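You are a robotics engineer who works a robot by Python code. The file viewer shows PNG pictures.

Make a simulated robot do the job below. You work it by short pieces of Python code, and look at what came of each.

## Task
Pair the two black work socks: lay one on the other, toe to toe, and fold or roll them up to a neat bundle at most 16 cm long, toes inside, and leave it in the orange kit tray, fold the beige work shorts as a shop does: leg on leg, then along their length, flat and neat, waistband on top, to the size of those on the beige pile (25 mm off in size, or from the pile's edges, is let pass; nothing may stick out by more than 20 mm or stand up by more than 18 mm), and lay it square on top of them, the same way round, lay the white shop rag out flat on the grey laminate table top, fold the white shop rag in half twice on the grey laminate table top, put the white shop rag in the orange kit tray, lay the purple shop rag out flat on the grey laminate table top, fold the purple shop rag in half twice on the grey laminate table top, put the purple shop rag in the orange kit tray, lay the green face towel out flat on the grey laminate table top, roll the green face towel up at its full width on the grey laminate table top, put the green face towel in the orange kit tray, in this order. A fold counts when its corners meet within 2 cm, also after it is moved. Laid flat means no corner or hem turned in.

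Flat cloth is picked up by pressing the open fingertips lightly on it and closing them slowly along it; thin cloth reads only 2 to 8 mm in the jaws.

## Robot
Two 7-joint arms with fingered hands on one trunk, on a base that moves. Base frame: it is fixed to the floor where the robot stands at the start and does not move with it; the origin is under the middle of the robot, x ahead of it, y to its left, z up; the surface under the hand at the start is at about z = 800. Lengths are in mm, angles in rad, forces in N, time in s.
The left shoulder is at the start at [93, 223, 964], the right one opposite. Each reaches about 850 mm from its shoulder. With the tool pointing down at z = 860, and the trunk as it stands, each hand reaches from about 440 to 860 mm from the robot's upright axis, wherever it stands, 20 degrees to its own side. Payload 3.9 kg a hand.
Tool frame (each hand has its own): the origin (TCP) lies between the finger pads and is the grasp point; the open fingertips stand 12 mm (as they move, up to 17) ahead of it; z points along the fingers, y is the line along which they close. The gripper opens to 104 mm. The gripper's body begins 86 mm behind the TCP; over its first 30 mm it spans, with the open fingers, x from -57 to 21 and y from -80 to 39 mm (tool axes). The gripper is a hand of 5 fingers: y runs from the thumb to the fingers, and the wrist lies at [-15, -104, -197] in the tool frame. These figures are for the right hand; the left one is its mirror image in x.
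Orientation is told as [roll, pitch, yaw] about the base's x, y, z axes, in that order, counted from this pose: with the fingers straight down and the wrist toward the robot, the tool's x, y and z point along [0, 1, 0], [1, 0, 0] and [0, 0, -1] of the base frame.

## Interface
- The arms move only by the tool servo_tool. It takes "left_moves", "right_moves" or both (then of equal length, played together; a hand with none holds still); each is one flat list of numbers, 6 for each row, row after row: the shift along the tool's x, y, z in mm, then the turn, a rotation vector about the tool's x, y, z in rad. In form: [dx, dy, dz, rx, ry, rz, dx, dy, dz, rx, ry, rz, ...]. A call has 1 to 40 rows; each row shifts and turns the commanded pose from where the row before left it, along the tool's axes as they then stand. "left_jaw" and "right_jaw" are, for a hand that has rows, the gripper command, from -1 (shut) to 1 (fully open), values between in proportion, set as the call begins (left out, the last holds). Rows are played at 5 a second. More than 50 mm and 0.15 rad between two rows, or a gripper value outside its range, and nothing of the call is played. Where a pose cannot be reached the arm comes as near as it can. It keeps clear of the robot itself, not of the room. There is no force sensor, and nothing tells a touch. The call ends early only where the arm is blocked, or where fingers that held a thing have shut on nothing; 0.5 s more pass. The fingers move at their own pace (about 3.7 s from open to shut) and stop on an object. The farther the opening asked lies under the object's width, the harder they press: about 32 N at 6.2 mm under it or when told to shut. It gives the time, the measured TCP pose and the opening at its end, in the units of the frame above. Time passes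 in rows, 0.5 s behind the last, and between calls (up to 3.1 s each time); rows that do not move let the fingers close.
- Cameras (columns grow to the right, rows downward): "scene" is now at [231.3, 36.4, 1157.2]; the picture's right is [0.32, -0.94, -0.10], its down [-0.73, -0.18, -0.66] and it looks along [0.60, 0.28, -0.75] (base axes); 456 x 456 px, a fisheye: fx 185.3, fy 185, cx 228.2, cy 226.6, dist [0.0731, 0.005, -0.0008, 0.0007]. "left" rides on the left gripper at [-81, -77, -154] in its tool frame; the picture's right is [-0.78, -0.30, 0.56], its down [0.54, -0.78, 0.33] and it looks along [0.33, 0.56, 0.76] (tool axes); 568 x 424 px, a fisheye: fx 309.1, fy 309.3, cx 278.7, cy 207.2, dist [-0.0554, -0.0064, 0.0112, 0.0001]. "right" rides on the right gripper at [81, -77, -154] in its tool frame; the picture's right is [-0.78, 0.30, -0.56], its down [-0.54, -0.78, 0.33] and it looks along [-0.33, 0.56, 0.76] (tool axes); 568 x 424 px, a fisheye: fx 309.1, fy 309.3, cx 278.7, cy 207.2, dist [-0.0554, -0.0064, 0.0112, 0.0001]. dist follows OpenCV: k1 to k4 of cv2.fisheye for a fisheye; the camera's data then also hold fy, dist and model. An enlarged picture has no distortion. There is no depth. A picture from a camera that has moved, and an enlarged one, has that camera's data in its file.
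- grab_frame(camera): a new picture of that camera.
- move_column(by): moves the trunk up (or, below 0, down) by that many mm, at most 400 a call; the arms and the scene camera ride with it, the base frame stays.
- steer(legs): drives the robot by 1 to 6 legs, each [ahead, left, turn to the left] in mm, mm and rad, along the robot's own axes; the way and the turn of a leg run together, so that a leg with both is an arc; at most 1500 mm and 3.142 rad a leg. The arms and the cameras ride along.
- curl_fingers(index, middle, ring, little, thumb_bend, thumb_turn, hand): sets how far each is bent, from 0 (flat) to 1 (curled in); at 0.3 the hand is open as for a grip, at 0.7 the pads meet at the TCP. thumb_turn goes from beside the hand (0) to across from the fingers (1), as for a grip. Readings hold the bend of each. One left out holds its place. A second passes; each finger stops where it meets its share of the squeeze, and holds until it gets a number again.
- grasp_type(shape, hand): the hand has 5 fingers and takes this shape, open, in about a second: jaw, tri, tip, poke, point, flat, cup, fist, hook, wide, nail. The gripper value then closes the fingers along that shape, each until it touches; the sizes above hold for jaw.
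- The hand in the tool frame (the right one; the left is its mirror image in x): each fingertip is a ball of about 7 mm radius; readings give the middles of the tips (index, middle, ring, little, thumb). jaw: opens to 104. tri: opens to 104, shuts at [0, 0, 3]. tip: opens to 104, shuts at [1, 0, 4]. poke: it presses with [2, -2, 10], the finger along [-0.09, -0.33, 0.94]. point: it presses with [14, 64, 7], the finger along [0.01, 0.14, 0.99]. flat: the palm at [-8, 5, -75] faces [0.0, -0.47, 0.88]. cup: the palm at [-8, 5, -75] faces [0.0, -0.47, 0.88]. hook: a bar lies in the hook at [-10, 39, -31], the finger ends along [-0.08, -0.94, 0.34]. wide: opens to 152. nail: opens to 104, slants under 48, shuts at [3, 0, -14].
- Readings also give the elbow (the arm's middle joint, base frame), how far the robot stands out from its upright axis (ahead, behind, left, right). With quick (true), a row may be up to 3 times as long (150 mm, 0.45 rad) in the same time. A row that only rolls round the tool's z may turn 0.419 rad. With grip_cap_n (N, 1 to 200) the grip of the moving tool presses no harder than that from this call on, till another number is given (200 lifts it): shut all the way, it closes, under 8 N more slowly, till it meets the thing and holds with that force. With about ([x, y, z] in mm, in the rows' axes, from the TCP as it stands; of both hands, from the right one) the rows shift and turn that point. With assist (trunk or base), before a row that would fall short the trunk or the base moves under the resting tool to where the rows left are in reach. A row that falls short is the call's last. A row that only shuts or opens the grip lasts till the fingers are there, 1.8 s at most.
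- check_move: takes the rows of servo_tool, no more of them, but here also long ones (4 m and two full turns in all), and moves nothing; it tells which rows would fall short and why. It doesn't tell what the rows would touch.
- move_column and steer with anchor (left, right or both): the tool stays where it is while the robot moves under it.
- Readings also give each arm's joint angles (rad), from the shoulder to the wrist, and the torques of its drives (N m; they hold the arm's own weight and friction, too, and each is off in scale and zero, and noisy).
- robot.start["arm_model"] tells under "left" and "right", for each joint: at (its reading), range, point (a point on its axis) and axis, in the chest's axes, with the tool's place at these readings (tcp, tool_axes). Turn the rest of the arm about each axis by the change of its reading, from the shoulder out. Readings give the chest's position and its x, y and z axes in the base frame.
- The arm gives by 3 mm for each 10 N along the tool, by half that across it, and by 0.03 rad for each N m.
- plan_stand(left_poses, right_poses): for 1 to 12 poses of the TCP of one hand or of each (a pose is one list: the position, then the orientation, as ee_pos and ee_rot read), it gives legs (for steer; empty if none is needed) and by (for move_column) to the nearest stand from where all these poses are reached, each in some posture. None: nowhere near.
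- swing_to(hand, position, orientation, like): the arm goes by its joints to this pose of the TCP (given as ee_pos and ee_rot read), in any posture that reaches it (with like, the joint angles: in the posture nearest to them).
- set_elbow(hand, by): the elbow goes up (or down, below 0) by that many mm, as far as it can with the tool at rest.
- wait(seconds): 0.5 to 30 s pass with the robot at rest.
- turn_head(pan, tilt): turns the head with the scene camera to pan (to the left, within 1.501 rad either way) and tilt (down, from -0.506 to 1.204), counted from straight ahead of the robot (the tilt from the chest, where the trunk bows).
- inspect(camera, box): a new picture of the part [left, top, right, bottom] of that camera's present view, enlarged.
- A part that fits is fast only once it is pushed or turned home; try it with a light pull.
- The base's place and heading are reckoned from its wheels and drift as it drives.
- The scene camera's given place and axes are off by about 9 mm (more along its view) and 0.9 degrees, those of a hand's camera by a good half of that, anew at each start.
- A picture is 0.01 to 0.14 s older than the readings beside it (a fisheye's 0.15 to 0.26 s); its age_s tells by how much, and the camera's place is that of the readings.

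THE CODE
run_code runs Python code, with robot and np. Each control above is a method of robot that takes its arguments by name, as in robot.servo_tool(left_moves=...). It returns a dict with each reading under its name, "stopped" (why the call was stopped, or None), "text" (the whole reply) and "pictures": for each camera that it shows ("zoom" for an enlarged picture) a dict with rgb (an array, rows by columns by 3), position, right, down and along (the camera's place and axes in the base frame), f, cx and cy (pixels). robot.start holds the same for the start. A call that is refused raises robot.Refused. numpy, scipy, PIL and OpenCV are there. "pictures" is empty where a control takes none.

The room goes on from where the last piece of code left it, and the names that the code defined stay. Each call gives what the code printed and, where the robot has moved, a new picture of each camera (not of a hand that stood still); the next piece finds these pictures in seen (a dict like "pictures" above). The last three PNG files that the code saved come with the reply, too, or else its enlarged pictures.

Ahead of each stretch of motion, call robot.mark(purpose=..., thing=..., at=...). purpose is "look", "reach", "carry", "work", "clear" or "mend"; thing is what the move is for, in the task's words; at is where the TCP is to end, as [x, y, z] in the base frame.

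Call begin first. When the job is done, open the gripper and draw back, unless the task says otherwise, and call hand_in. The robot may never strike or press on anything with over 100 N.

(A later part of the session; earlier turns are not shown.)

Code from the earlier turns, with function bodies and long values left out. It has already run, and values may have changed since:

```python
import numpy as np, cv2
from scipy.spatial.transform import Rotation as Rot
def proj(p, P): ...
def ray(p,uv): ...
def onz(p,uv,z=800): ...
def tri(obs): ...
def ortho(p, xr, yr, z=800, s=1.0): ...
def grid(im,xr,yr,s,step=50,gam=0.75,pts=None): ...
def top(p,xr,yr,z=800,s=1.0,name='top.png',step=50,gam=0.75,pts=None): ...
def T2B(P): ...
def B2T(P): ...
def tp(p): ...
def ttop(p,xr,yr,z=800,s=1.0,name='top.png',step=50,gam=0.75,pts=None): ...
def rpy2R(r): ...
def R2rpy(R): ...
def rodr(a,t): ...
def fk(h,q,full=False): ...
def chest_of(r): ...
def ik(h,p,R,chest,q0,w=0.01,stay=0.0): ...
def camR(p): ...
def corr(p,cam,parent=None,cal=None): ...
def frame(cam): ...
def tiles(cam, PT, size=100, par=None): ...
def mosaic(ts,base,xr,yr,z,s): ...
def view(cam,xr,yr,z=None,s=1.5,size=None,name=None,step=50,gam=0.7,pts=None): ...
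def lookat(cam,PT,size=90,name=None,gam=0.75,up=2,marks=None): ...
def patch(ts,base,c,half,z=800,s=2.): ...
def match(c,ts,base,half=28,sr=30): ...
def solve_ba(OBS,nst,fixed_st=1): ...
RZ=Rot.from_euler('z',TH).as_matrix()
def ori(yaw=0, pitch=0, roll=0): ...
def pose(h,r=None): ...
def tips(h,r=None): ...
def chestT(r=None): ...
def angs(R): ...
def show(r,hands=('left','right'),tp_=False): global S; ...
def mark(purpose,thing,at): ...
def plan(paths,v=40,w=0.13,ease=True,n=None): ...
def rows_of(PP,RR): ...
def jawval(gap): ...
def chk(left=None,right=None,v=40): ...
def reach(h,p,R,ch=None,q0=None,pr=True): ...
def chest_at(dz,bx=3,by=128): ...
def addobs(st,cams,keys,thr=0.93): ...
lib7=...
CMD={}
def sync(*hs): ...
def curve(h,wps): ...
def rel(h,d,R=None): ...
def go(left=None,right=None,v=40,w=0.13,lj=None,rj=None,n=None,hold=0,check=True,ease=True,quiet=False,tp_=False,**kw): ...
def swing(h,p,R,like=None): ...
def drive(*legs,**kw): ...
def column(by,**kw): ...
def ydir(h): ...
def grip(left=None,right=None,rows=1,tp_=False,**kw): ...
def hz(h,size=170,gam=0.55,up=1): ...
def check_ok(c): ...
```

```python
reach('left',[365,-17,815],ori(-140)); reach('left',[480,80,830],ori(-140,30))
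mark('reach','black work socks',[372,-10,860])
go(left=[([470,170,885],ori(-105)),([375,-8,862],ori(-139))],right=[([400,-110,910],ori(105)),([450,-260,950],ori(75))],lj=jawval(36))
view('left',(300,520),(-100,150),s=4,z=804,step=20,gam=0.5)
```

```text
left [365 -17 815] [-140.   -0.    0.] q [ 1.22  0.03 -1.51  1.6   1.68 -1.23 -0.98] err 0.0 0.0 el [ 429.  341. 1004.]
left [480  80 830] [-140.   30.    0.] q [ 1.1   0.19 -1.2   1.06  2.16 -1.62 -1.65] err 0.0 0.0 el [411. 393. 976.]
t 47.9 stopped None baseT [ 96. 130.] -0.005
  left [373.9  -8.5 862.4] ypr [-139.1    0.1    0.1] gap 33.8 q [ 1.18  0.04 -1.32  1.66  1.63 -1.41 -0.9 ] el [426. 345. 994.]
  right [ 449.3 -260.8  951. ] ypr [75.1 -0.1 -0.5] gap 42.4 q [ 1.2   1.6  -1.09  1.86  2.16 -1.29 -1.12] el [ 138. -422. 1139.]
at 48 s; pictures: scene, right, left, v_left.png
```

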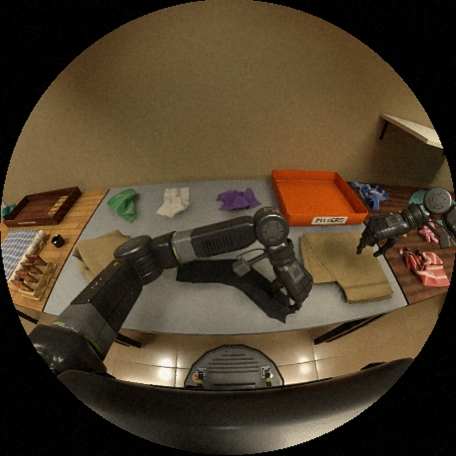

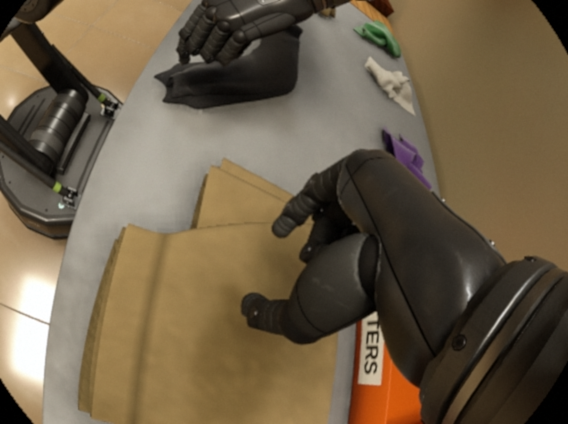

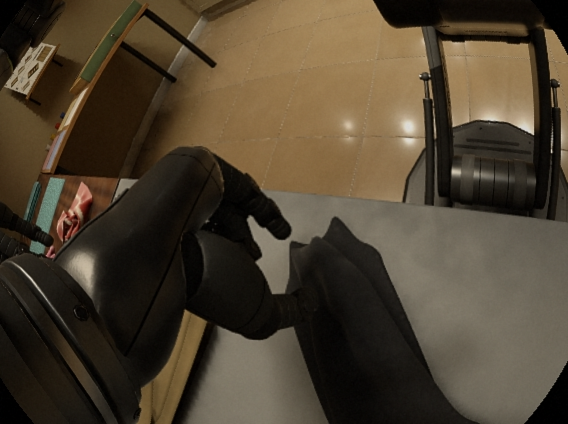

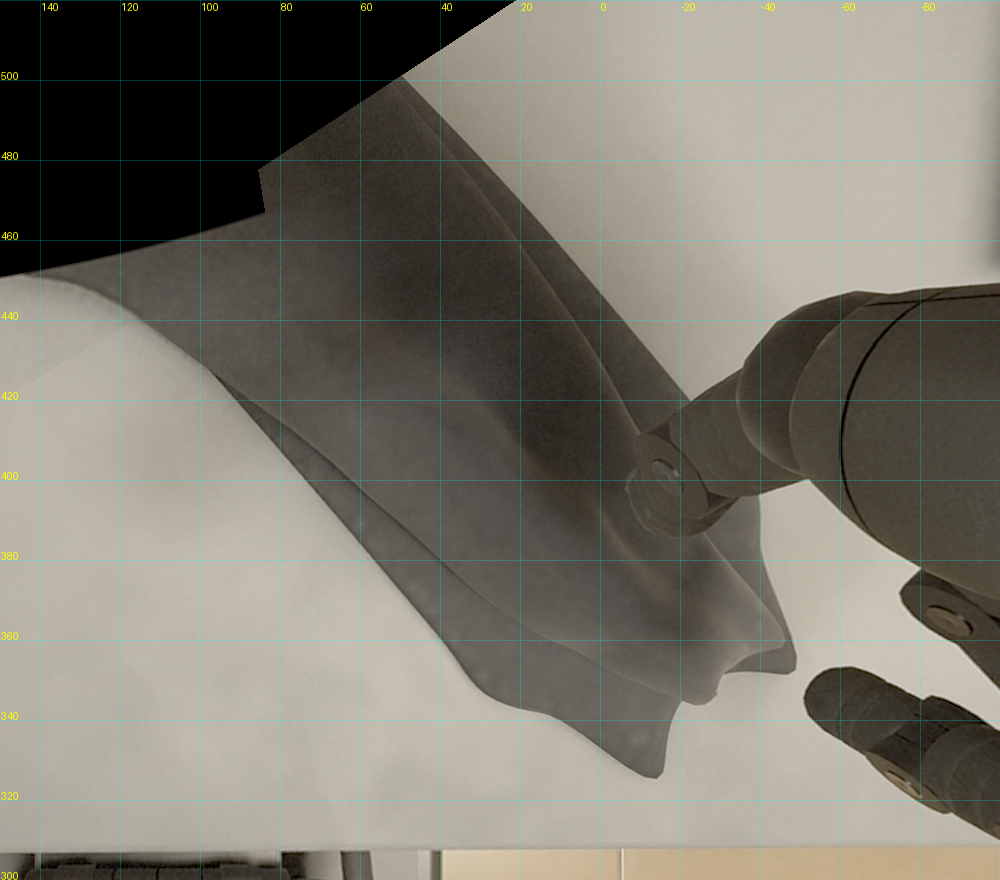

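```python
mark('reach','black work socks',[364,-15,812])
go(left=[([364,-15,835],ori(-139)),([364,-15,811],ori(-139))],v=15,tp_=True)
grip(left=-1,tp_=True)
hz('left')
```

```text
t 49.5 stopped None baseT [ 96. 130.] -0.005
  left [363.6 -15.8 814.4] ypr [-139.    -0.     0.2] gap 34.3 q [ 1.11  0.03 -1.38  1.62  1.55 -1.35 -0.94] el [413. 341. 970.]
    tips [[-0.2, 25.1, 3.9], [9.1, -4.5, -46.9], [25.7, -7.4, -56.6], [37.1, -7.7, -62.1], [-0.4, -25.3, 2.7]] bend [0.55, 0.93, 0.95, 0.96, 0.56, 1.0] tq [11.48, -1.81, 3.56, 2.79, -0.04, 0.39, -0.07]
    left stands off its aim by [-0.4 -0.8  3.4]
t 52.2 stopped None baseT [ 96. 130.] -0.005
  left [363.4 -16.1 813.5] ypr [-139.     0.1    0.3] gap 0.0 q [ 1.1   0.03 -1.38  1.62  1.55 -1.35 -0.94] el [413. 341. 969.]
    tips [[-1.7, 2.5, 3.0], [8.6, -3.8, -51.8], [24.9, -6.2, -60.5], [35.6, -7.8, -66.4], [3.8, -8.3, 1.7]] bend [0.71, 0.96, 0.99, 0.99, 0.68, 1.0] tq [11.43, -1.47, 4.05, 2.97, 0.26, 0.53, -0.13]
at 53 s; pictures: scene, left, z_left.png
```

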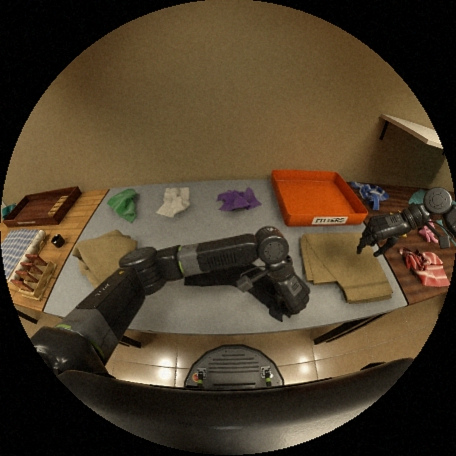

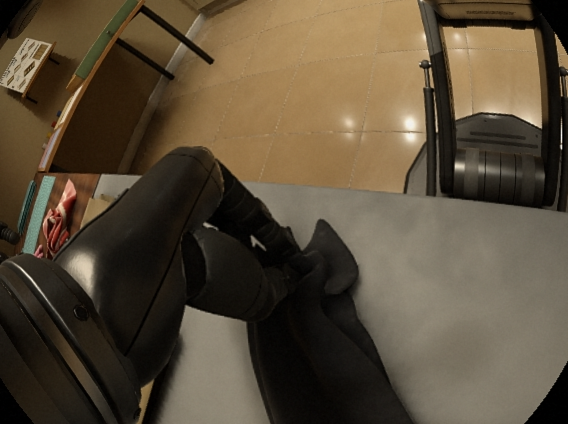

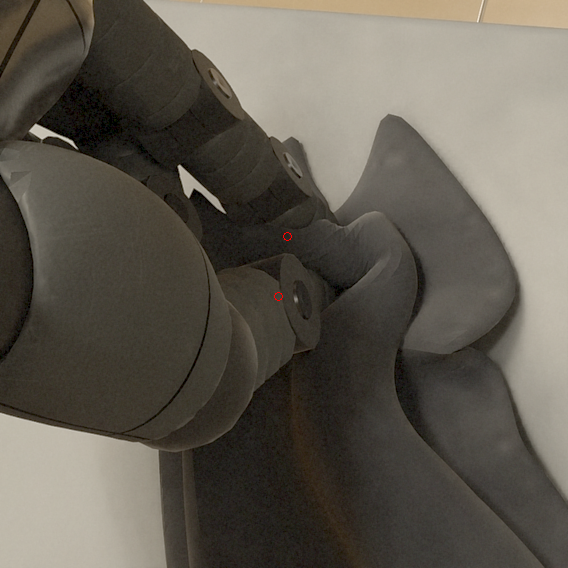

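```python
mark('work','black work socks',[478,84,830])
go(left=[([378,-3,850],ori(-139,8)),([420,34,877],ori(-139,20))],v=20)
lookat('right',[420,34,830],size=160,name='z_right.png',gam=0.5,up=1)
lookat('left',[420,34,830],size=260,name='z_left.png',gam=0.5,up=1)
view('scene',(300,700),(-100,400),s=2)
```

```text
t 54.5 stopped None baseT [ 96. 130.] -0.005
  left [419.7  33.8 877. ] ypr [-139.1   20.1    0.2] gap 0.0 q [ 1.08  0.18 -1.13  1.49  1.93 -1.48 -1.24] el [408. 393. 968.]
at 55 s; pictures: scene, left, z_right.png, z_left.png, v_scene.png
```

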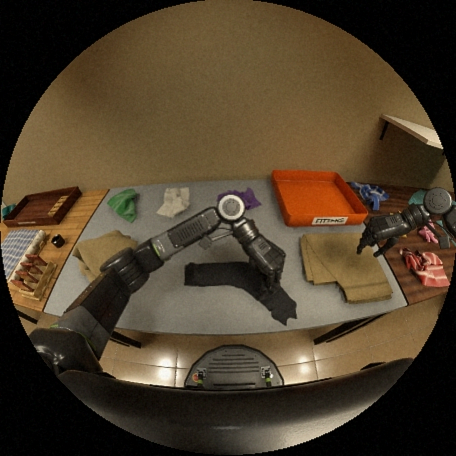

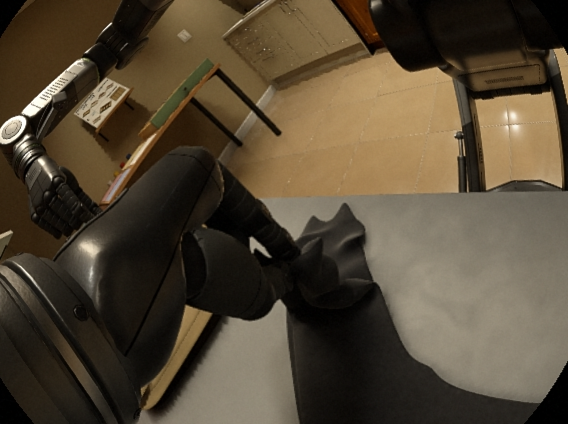

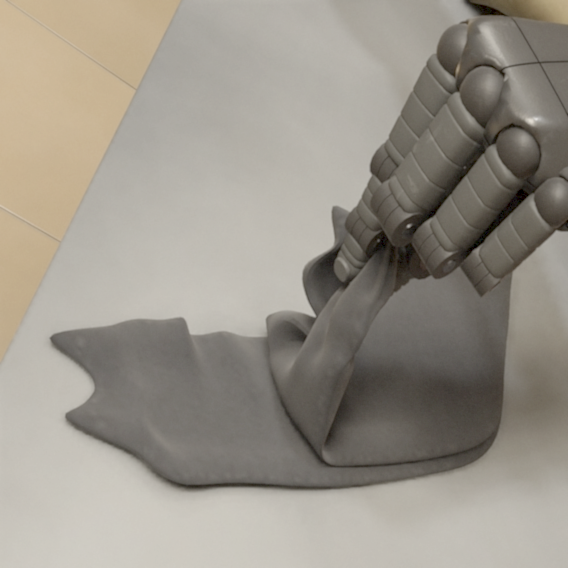

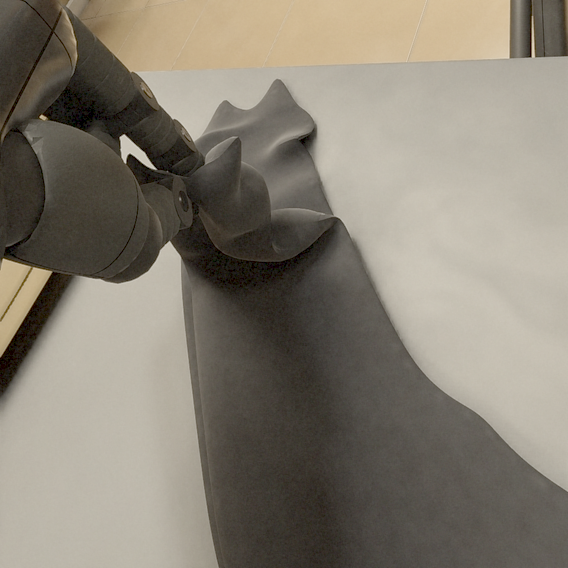

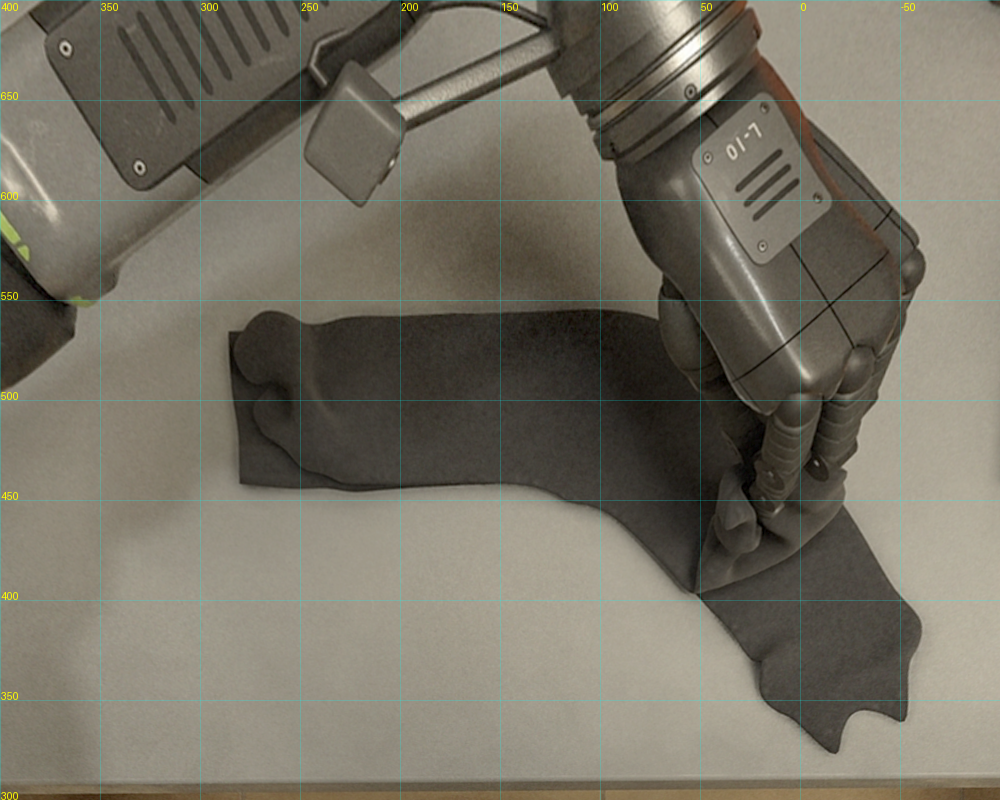

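```python
mark('work','black work socks',[484,70,820])
go(left=[([458,52,858],ori(-141,22)),([484,70,822],ori(-141,20))],v=18)
mark('clear','black work socks',[490,75,870])
go(left=[rel('left',[0,0,4])],n=5,lj=jawval(30),ease=False)
go(left=[([492,77,845],ori(-141,15)),([440,35,880],ori(-145,5)),([368,-15,862],ori(-148,0))],v=30,lj=jawval(36))
view('left',(300,560),(-100,160),s=3.5,z=804,step=20,gam=0.5,size=260)
lookat('right',[440,34,810],size=160,name='z_right.png',gam=0.5,up=1)
```

```text
t 56.3 stopped None baseT [ 96. 130.] -0.005
  left [484.2  69.1 821.2] ypr [-141.3   20.     0.2] gap 0.0 q [ 1.08  0.14 -1.12  1.14  1.92 -1.63 -1.56] el [410. 381. 968.]
t 58.6 stopped None baseT [ 96. 130.] -0.005
  left [484.   68.7 826.3] ypr [-141.2   20.     0.2] gap 30.8 q [ 1.09  0.15 -1.12  1.15  1.92 -1.63 -1.54] el [411. 381. 970.]
t 60.8 stopped None baseT [ 96. 130.] -0.005
  left [367.4 -15.1 862. ] ypr [-148.3   -0.1   -0.1] gap 34.0 q [ 1.2  -0.02 -1.34  1.58  1.69 -1.48 -1.04] el [ 426.  324. 1000.]
at 61 s; pictures: scene, left, v_left.png, z_right.png
```

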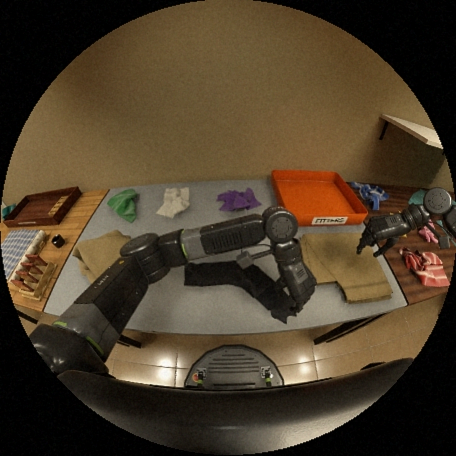

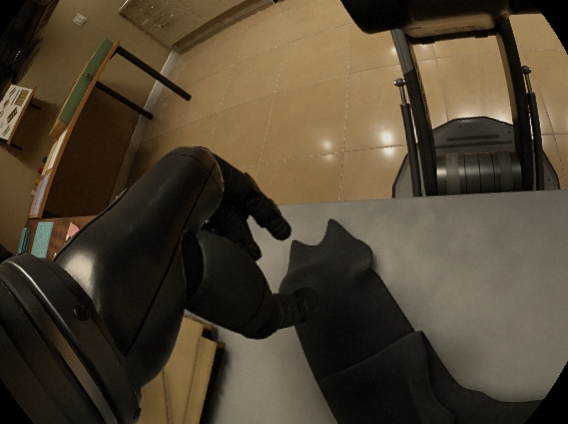

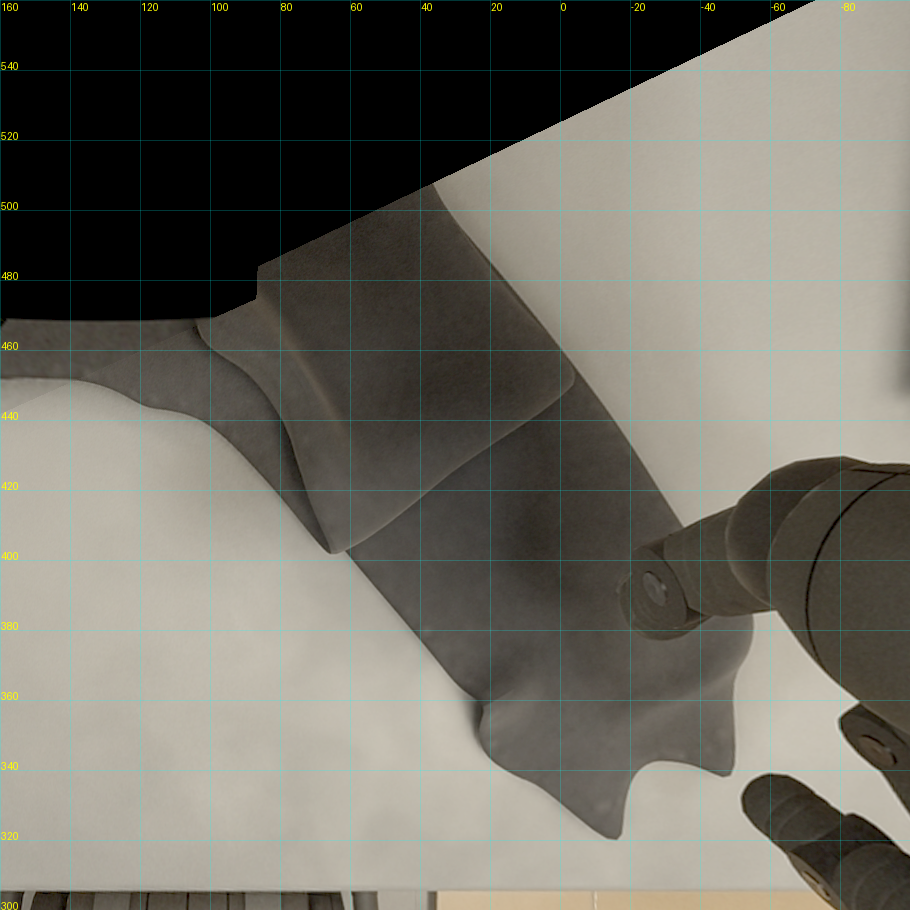

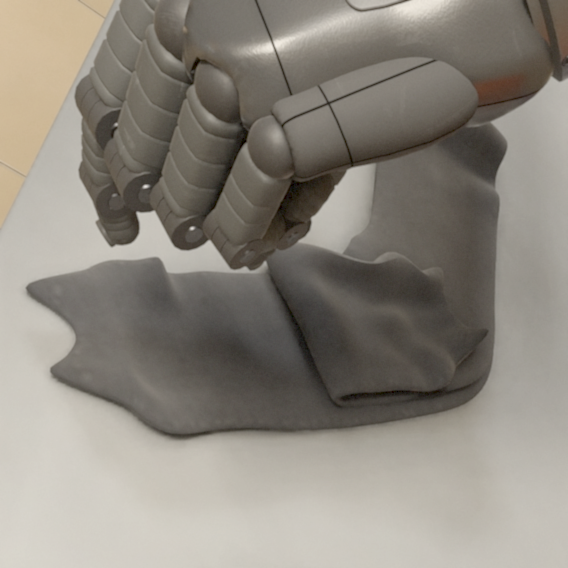

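```python
mark('reach','black work socks',[353,-21,811])
go(left=[([353,-21,835],ori(-146)),([353,-21,810],ori(-146))],n=5,lj=jawval(24),tp_=True)
grip(left=-1,tp_=True)
hz('left')
mark('work','black work socks',[420,24,890])
go(left=[([368,-11,855],ori(-145,8)),([420,24,890],ori(-144,20))],v=22)
lookat('right',[420,34,830],size=160,name='z_right.png',gam=0.5,up=1)
```

```text
t 62.1 stopped None baseT [ 96. 130.] -0.005
  left [352.5 -22.  813. ] ypr [-146.2    0.3    0.2] gap 23.6 q [ 1.11 -0.02 -1.4   1.58  1.59 -1.39 -1.05] el [412. 326. 973.]
    tips [[-0.1, 19.2, 4.4], [9.3, -4.1, -47.2], [25.3, -6.7, -55.5], [37.3, -7.5, -61.5], [-0.4, -18.5, 3.6]] bend [0.6, 0.93, 0.95, 0.96, 0.61, 1.0] tq [10.43, -1.46, 3.2, 3.12, 0.13, 0.55, -0.05]
    left stands off its aim by [-0.5 -1.   3. ]
t 64.1 stopped None baseT [ 96. 130.] -0.005
  left [352.4 -21.6 812.8] ypr [-146.2   -0.     0.3] gap 0.0 q [ 1.11 -0.02 -1.4   1.58  1.59 -1.39 -1.04] el [412. 326. 973.]
    tips [[-1.7, 4.0, 4.2], [9.1, -4.1, -53.0], [24.4, -7.2, -61.0], [35.6, -7.9, -67.0], [2.7, -8.8, 3.4]] bend [0.68, 0.97, 0.99, 1.0, 0.71, 1.0] tq [10.63, -1.65, 3.72, 2.52, 0.16, 0.59, -0.14]
t 66.1 stopped None baseT [ 96. 130.] -0.005
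  left [419.7  23.7 890.1] ypr [-144.2   20.2    0.1] gap 0.0 q [ 1.11  0.11 -1.12  1.42  1.95 -1.57 -1.28] el [415. 369. 976.]
at 66 s; pictures: scene, left, z_left.png, z_right.png
```

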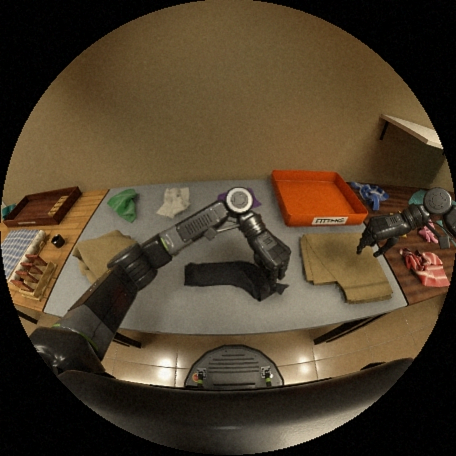

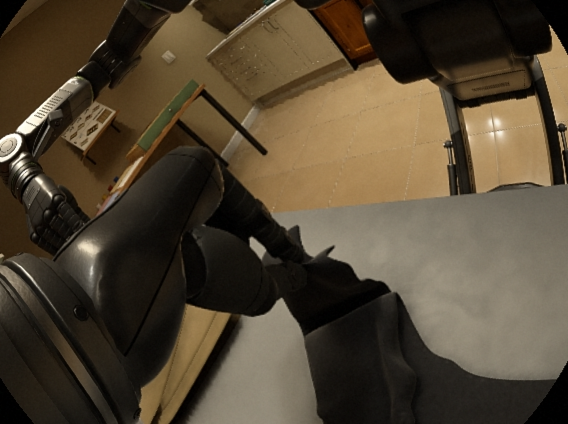

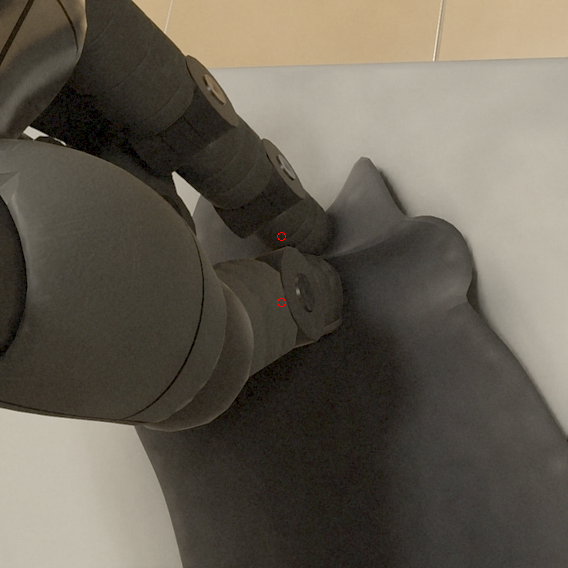

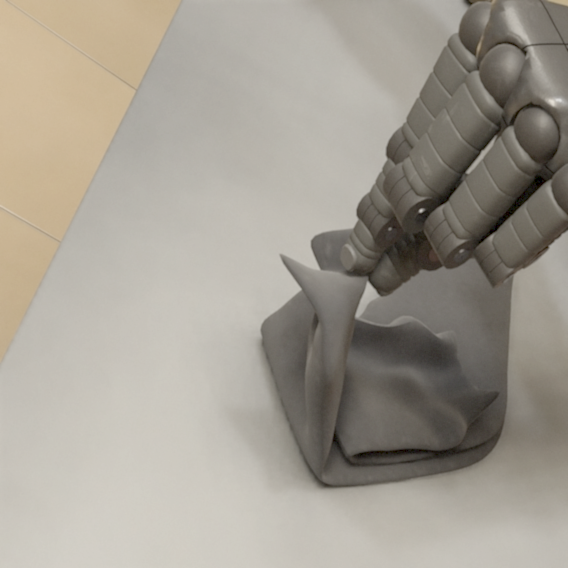

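```python
mark('work','black work socks',[490,75,828])
go(left=[([462,54,872],ori(-142,22)),([490,75,829],ori(-141,20))],v=18)
mark('clear','black work socks',[500,85,860])
go(left=[rel('left',[0,0,4])],n=4,lj=jawval(24),ease=False)
go(left=[([500,84,855],ori(-141,15)),([470,60,885],ori(-141,5)),([432,28,870],ori(-141,0))],v=30,lj=jawval(50))
view('left',(340,600),(-80,180),s=3.5,z=810,step=20,gam=0.5,size=260)
lookat('right',[460,54,810],size=130,name='z_right.png',gam=0.5,up=1)
view('scene',(300,700),(-100,400),s=2,z=808)
```

```text
t 68.3 stopped None baseT [ 96. 130.] -0.005
  left [490.1  74.4 829. ] ypr [-141.5   20.5    0.1] gap 0.0 q [ 1.1   0.15 -1.11  1.12  1.94 -1.66 -1.56] el [413. 382. 973.]
t 71.2 stopped None baseT [ 96. 130.] -0.005
  left [490.4  75.2 833.3] ypr [-141.4   20.4    0.1] gap 25.9 q [ 1.1   0.15 -1.11  1.13  1.94 -1.66 -1.55] el [414. 383. 974.]
t 72.8 stopped None baseT [ 96. 130.] -0.005
  left [431.5  28.5 869.8] ypr [-141.3   -0.    -0.2] gap 48.0 q [ 1.22  0.1  -1.25  1.54  1.71 -1.52 -1.09] el [ 430.  366. 1006.]
at 73 s; pictures: scene, left, v_left.png, z_right.png, v_scene.png
```

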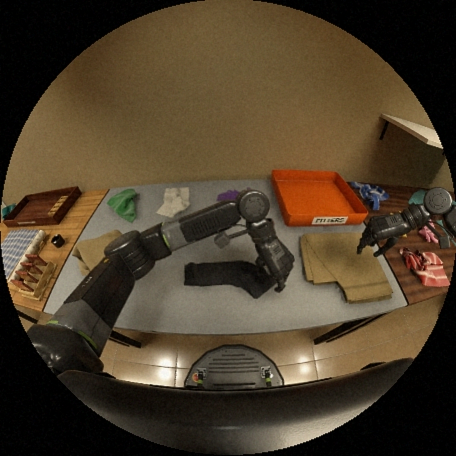

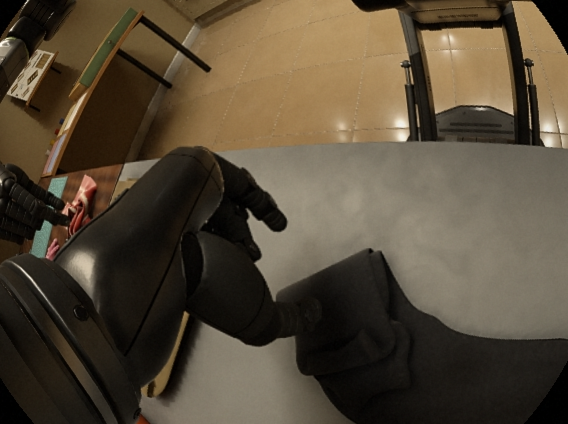

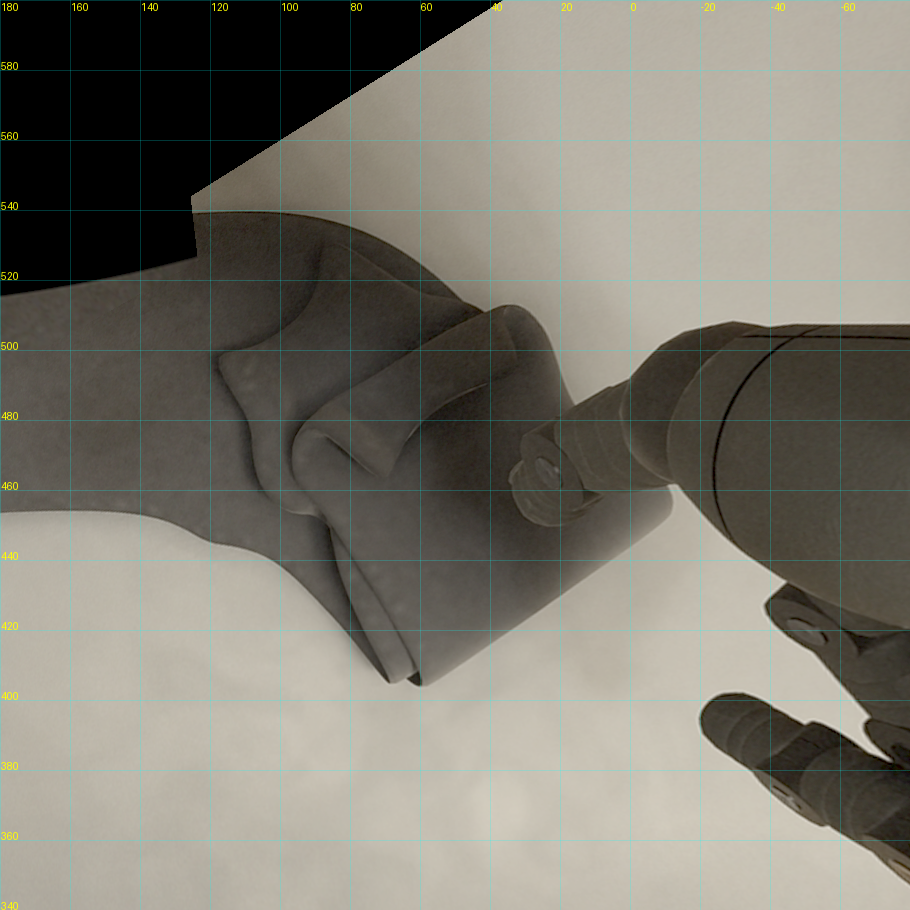

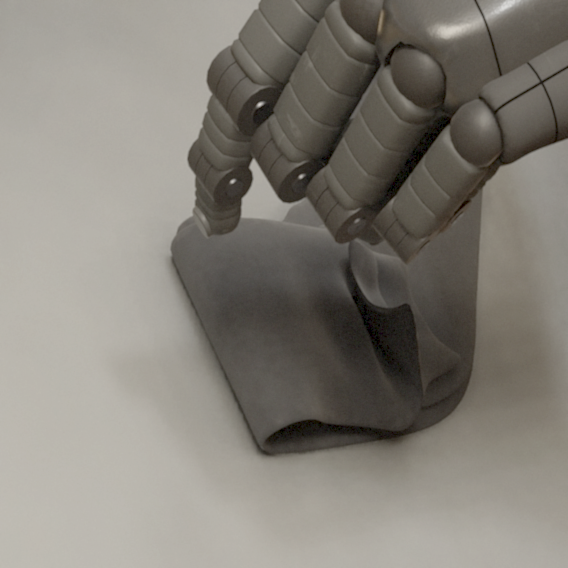

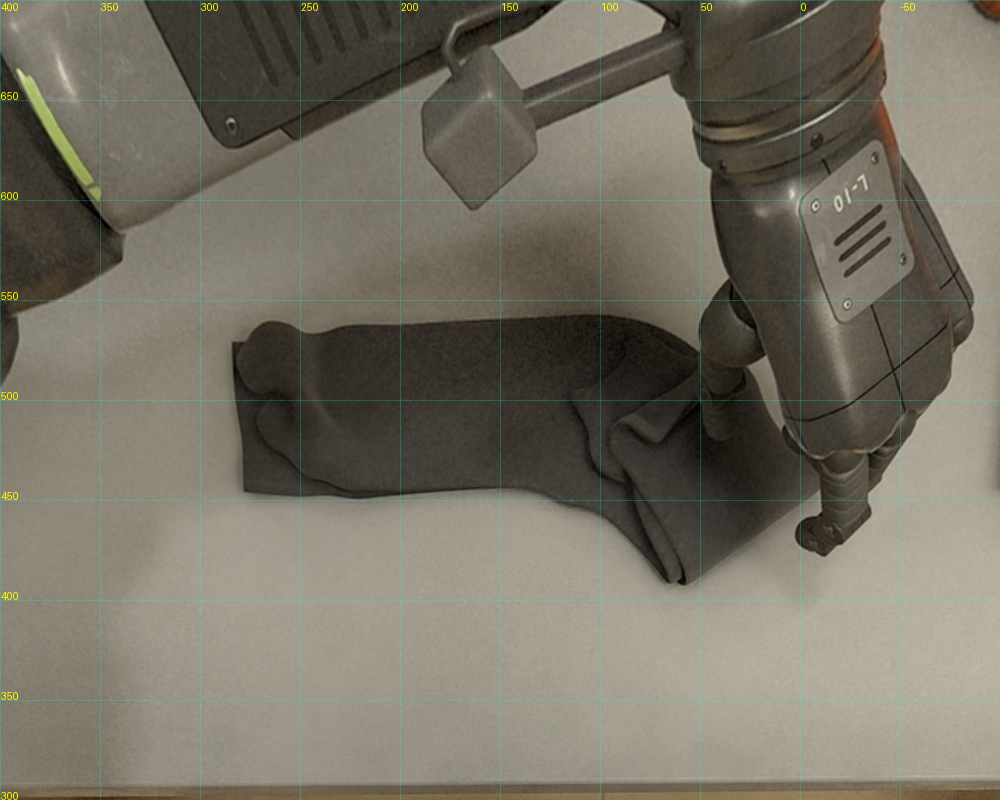

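```python
def at_tip(h,i,P,R):  # TCP for which fingertip i stands at P
    return (np.array(P,float)-R@np.array(S[h+'_fingertips'][i]),R)
R=ori(-141,-15)
mark('work','black work socks',at_tip('left',0,[520,88,823],R)[0])
go(left=[at_tip('left',0,[452,34,845],R),at_tip('left',0,[470,48,823],R),at_tip('left',0,[500,72,823],R),at_tip('left',0,[522,90,826],R),at_tip('left',0,[515,85,860],R),([440,34,872],ori(-143))],v=20)
view('left',(340,600),(-80,180),s=3.5,z=810,step=20,gam=0.5,size=260)
lookat('right',[460,54,810],size=130,name='z_right.png',gam=0.5,up=1)
```

```text
t 76.6 stopped None baseT [ 96. 130.] -0.005
  left [439.6  34.1 872.4] ypr [-143.1   -0.2   -0.1] gap 48.1 q [ 1.24  0.11 -1.26  1.51  1.74 -1.54 -1.15] el [ 433.  367. 1013.]
at 77 s; pictures: scene, left, v_left.png, z_right.png
```

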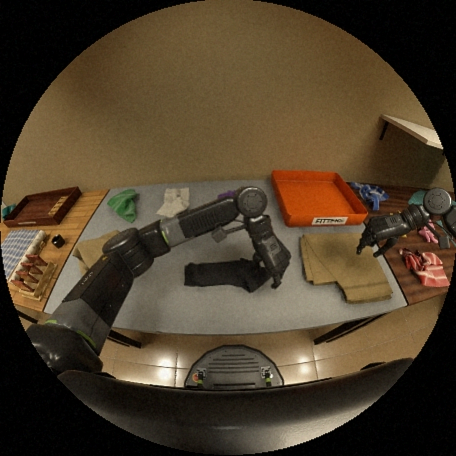

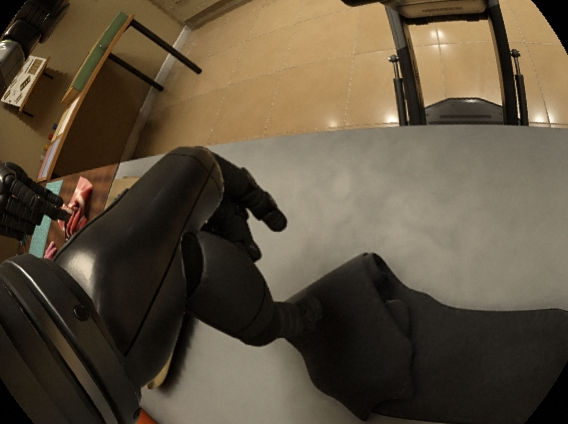

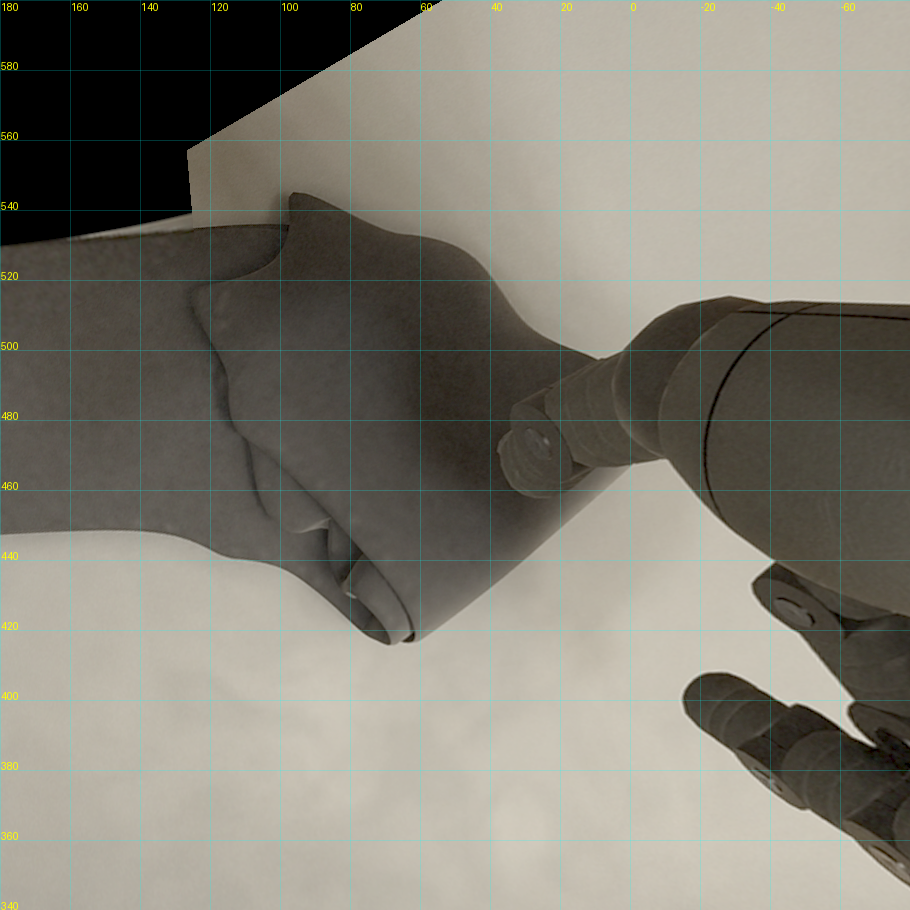

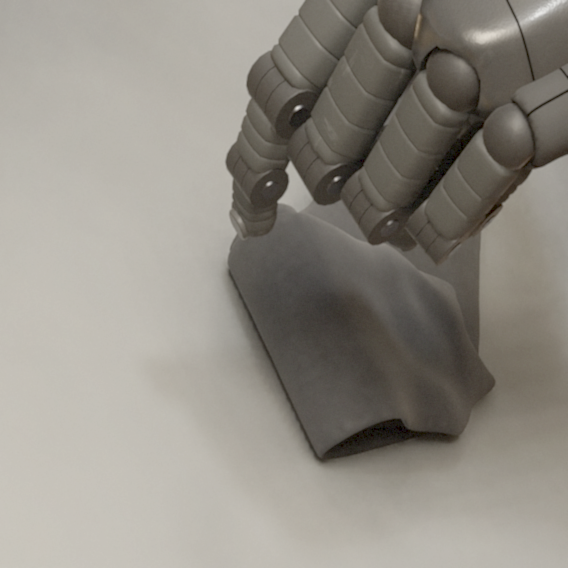

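```python
R=ori(-140,-6)
mark('reach','black work socks',[458,34,813])
go(left=[([457,33,845],R),([457,33,812],R)],n=5,lj=jawval(38),tp_=True)
grip(left=-1,tp_=True)
hz('left')
mark('work','black work socks',[488,90,888])
go(left=[([462,45,855],ori(-135,4)),([486,88,886],ori(-117,18))],v=20)
lookat('right',[480,80,830],size=130,name='z_right.png',gam=0.5,up=1)
view('scene',(350,650),(-50,350),s=2,z=804)
```

```text
t 78.1 stopped None baseT [ 96. 130.] -0.005
  left [455.7  32.1 815.3] ypr [-140.2   -6.     0.1] gap 38.3 q [ 1.19  0.09 -1.34  1.44  1.6  -1.47 -1.17] el [426. 360. 997.]
    tips [[0.1, 25.7, 3.9], [8.6, -3.9, -47.5], [24.3, -7.0, -55.1], [35.6, -7.5, -61.6], [-0.1, -27.1, 2.9]] bend [0.55, 0.93, 0.95, 0.96, 0.55, 1.0] tq [12.31, -0.97, 3.02, 2.2, -0.05, 0.3, -0.02]
    left stands off its aim by [-1.3 -0.9  3.3]
t 80.7 stopped None baseT [ 96. 130.] -0.005
  left [457.3  32.5 815.3] ypr [-140.2   -6.3    0.2] gap 0.0 q [ 1.19  0.09 -1.34  1.44  1.59 -1.47 -1.17] el [426. 360. 998.]
    tips [[-2.1, -2.6, 1.7], [7.5, -4.0, -53.8], [25.2, -7.4, -60.4], [36.1, -6.4, -66.9], [0.3, -19.1, 2.3]] bend [0.72, 0.97, 0.99, 1.0, 0.59, 1.0] tq [11.28, -1.18, 3.21, 2.5, 0.56, 0.48, -0.1]
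t 83.0 stopped None baseT [ 96. 130.] -0.005
  left [485.8  88.5 886.8] ypr [-117.    18.1   -0. ] gap 0.0 q [ 1.07  0.4  -1.04  1.59  1.86 -1.33 -1.05] el [394. 462. 975.]
at 84 s; pictures: scene, left, z_left.png, z_right.png, v_scene.png
```

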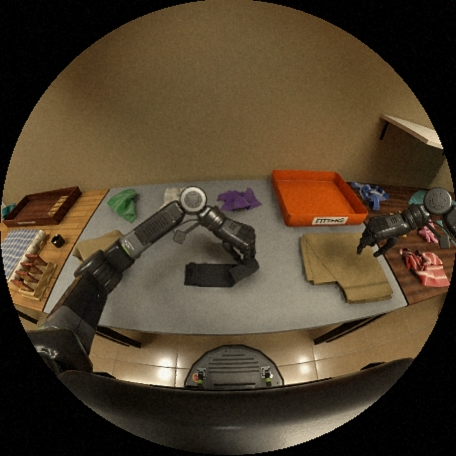

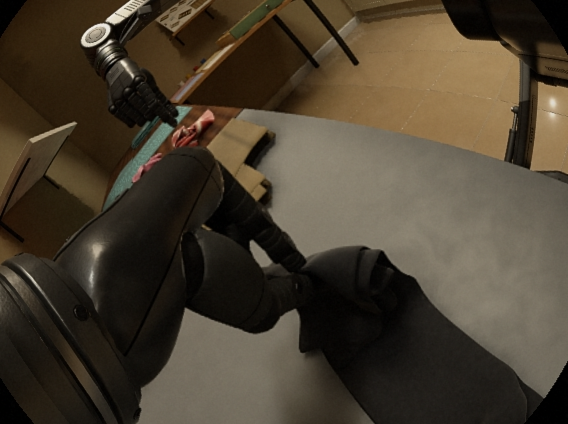

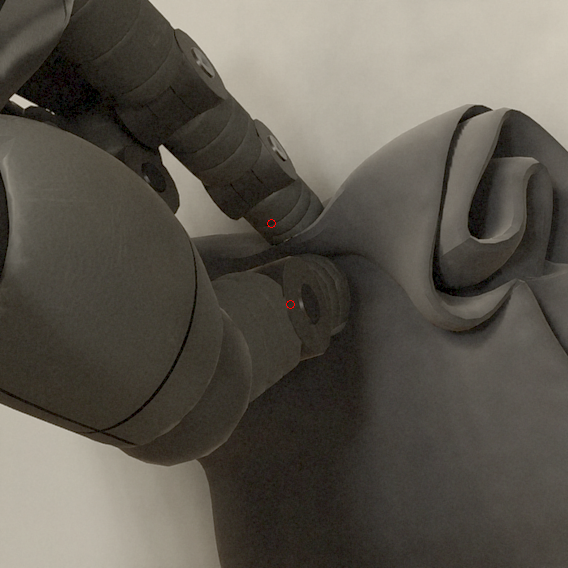

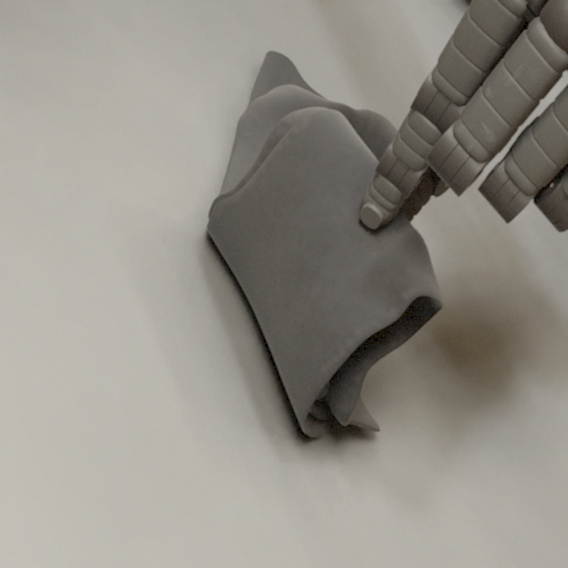

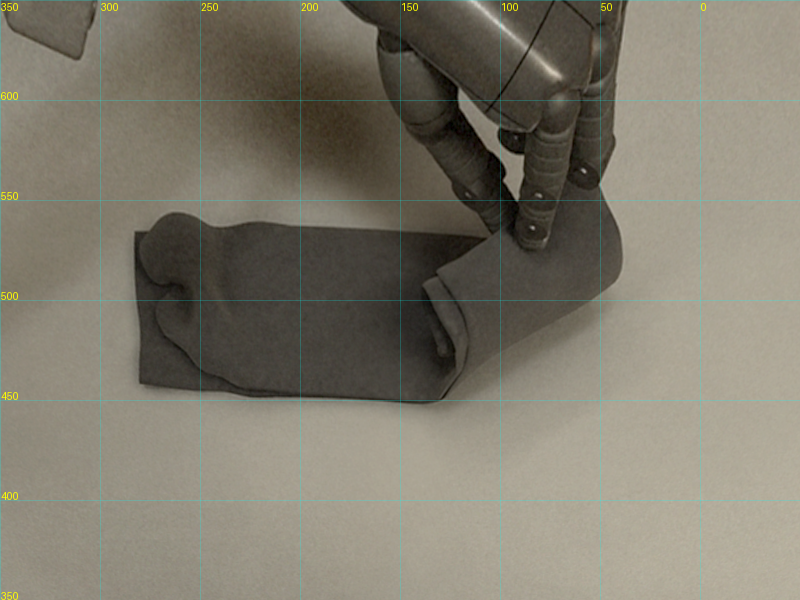

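```python
mark('work','black work socks',[495,166,835])
go(left=[([492,130,874],ori(-102,30)),([495,166,836],ori(-93,35))],v=18)
lookat('right',[490,130,820],size=130,name='z_right.png',gam=0.5,up=1)
mark('clear','black work socks',[495,185,870])
go(left=[rel('left',[0,0,5])],n=5,lj=jawval(30),ease=False)
go(left=[([495,186,868],ori(-92,25)),([496,235,880],ori(-90,10)),([497,268,862],ori(-90,0))],v=30,lj=jawval(36))
view('left',(400,600),(40,320),s=3.5,z=806,step=20,gam=0.5,size=260)
view('scene',(380,620),(20,350),s=3,z=806,step=20,gam=0.5)
```

```text
t 86.3 stopped None baseT [ 96. 130.] -0.005
  left [494.1 166.3 835.6] ypr [-93.3  34.9   0.2] gap 0.0 q [ 0.64  0.7  -0.81  1.74  2.   -0.98 -1.24] el [282. 552. 924.]
t 88.7 stopped None baseT [ 96. 130.] -0.005
  left [495.  165.3 840.5] ypr [-93.3  34.9   0.1] gap 30.4 q [ 0.65  0.7  -0.81  1.74  2.   -0.98 -1.22] el [284. 552. 925.]
t 90.6 stopped None baseT [ 96. 130.] -0.005
  left [497.3 268.2 861.6] ypr [-90.2   0.3   0.2] gap 35.2 q [ 0.99  0.89 -0.99  1.93  1.63 -1.24 -0.71] el [ 311.  597. 1012.]
at 91 s; pictures: scene, left, z_right.png, v_left.png, v_scene.png
```

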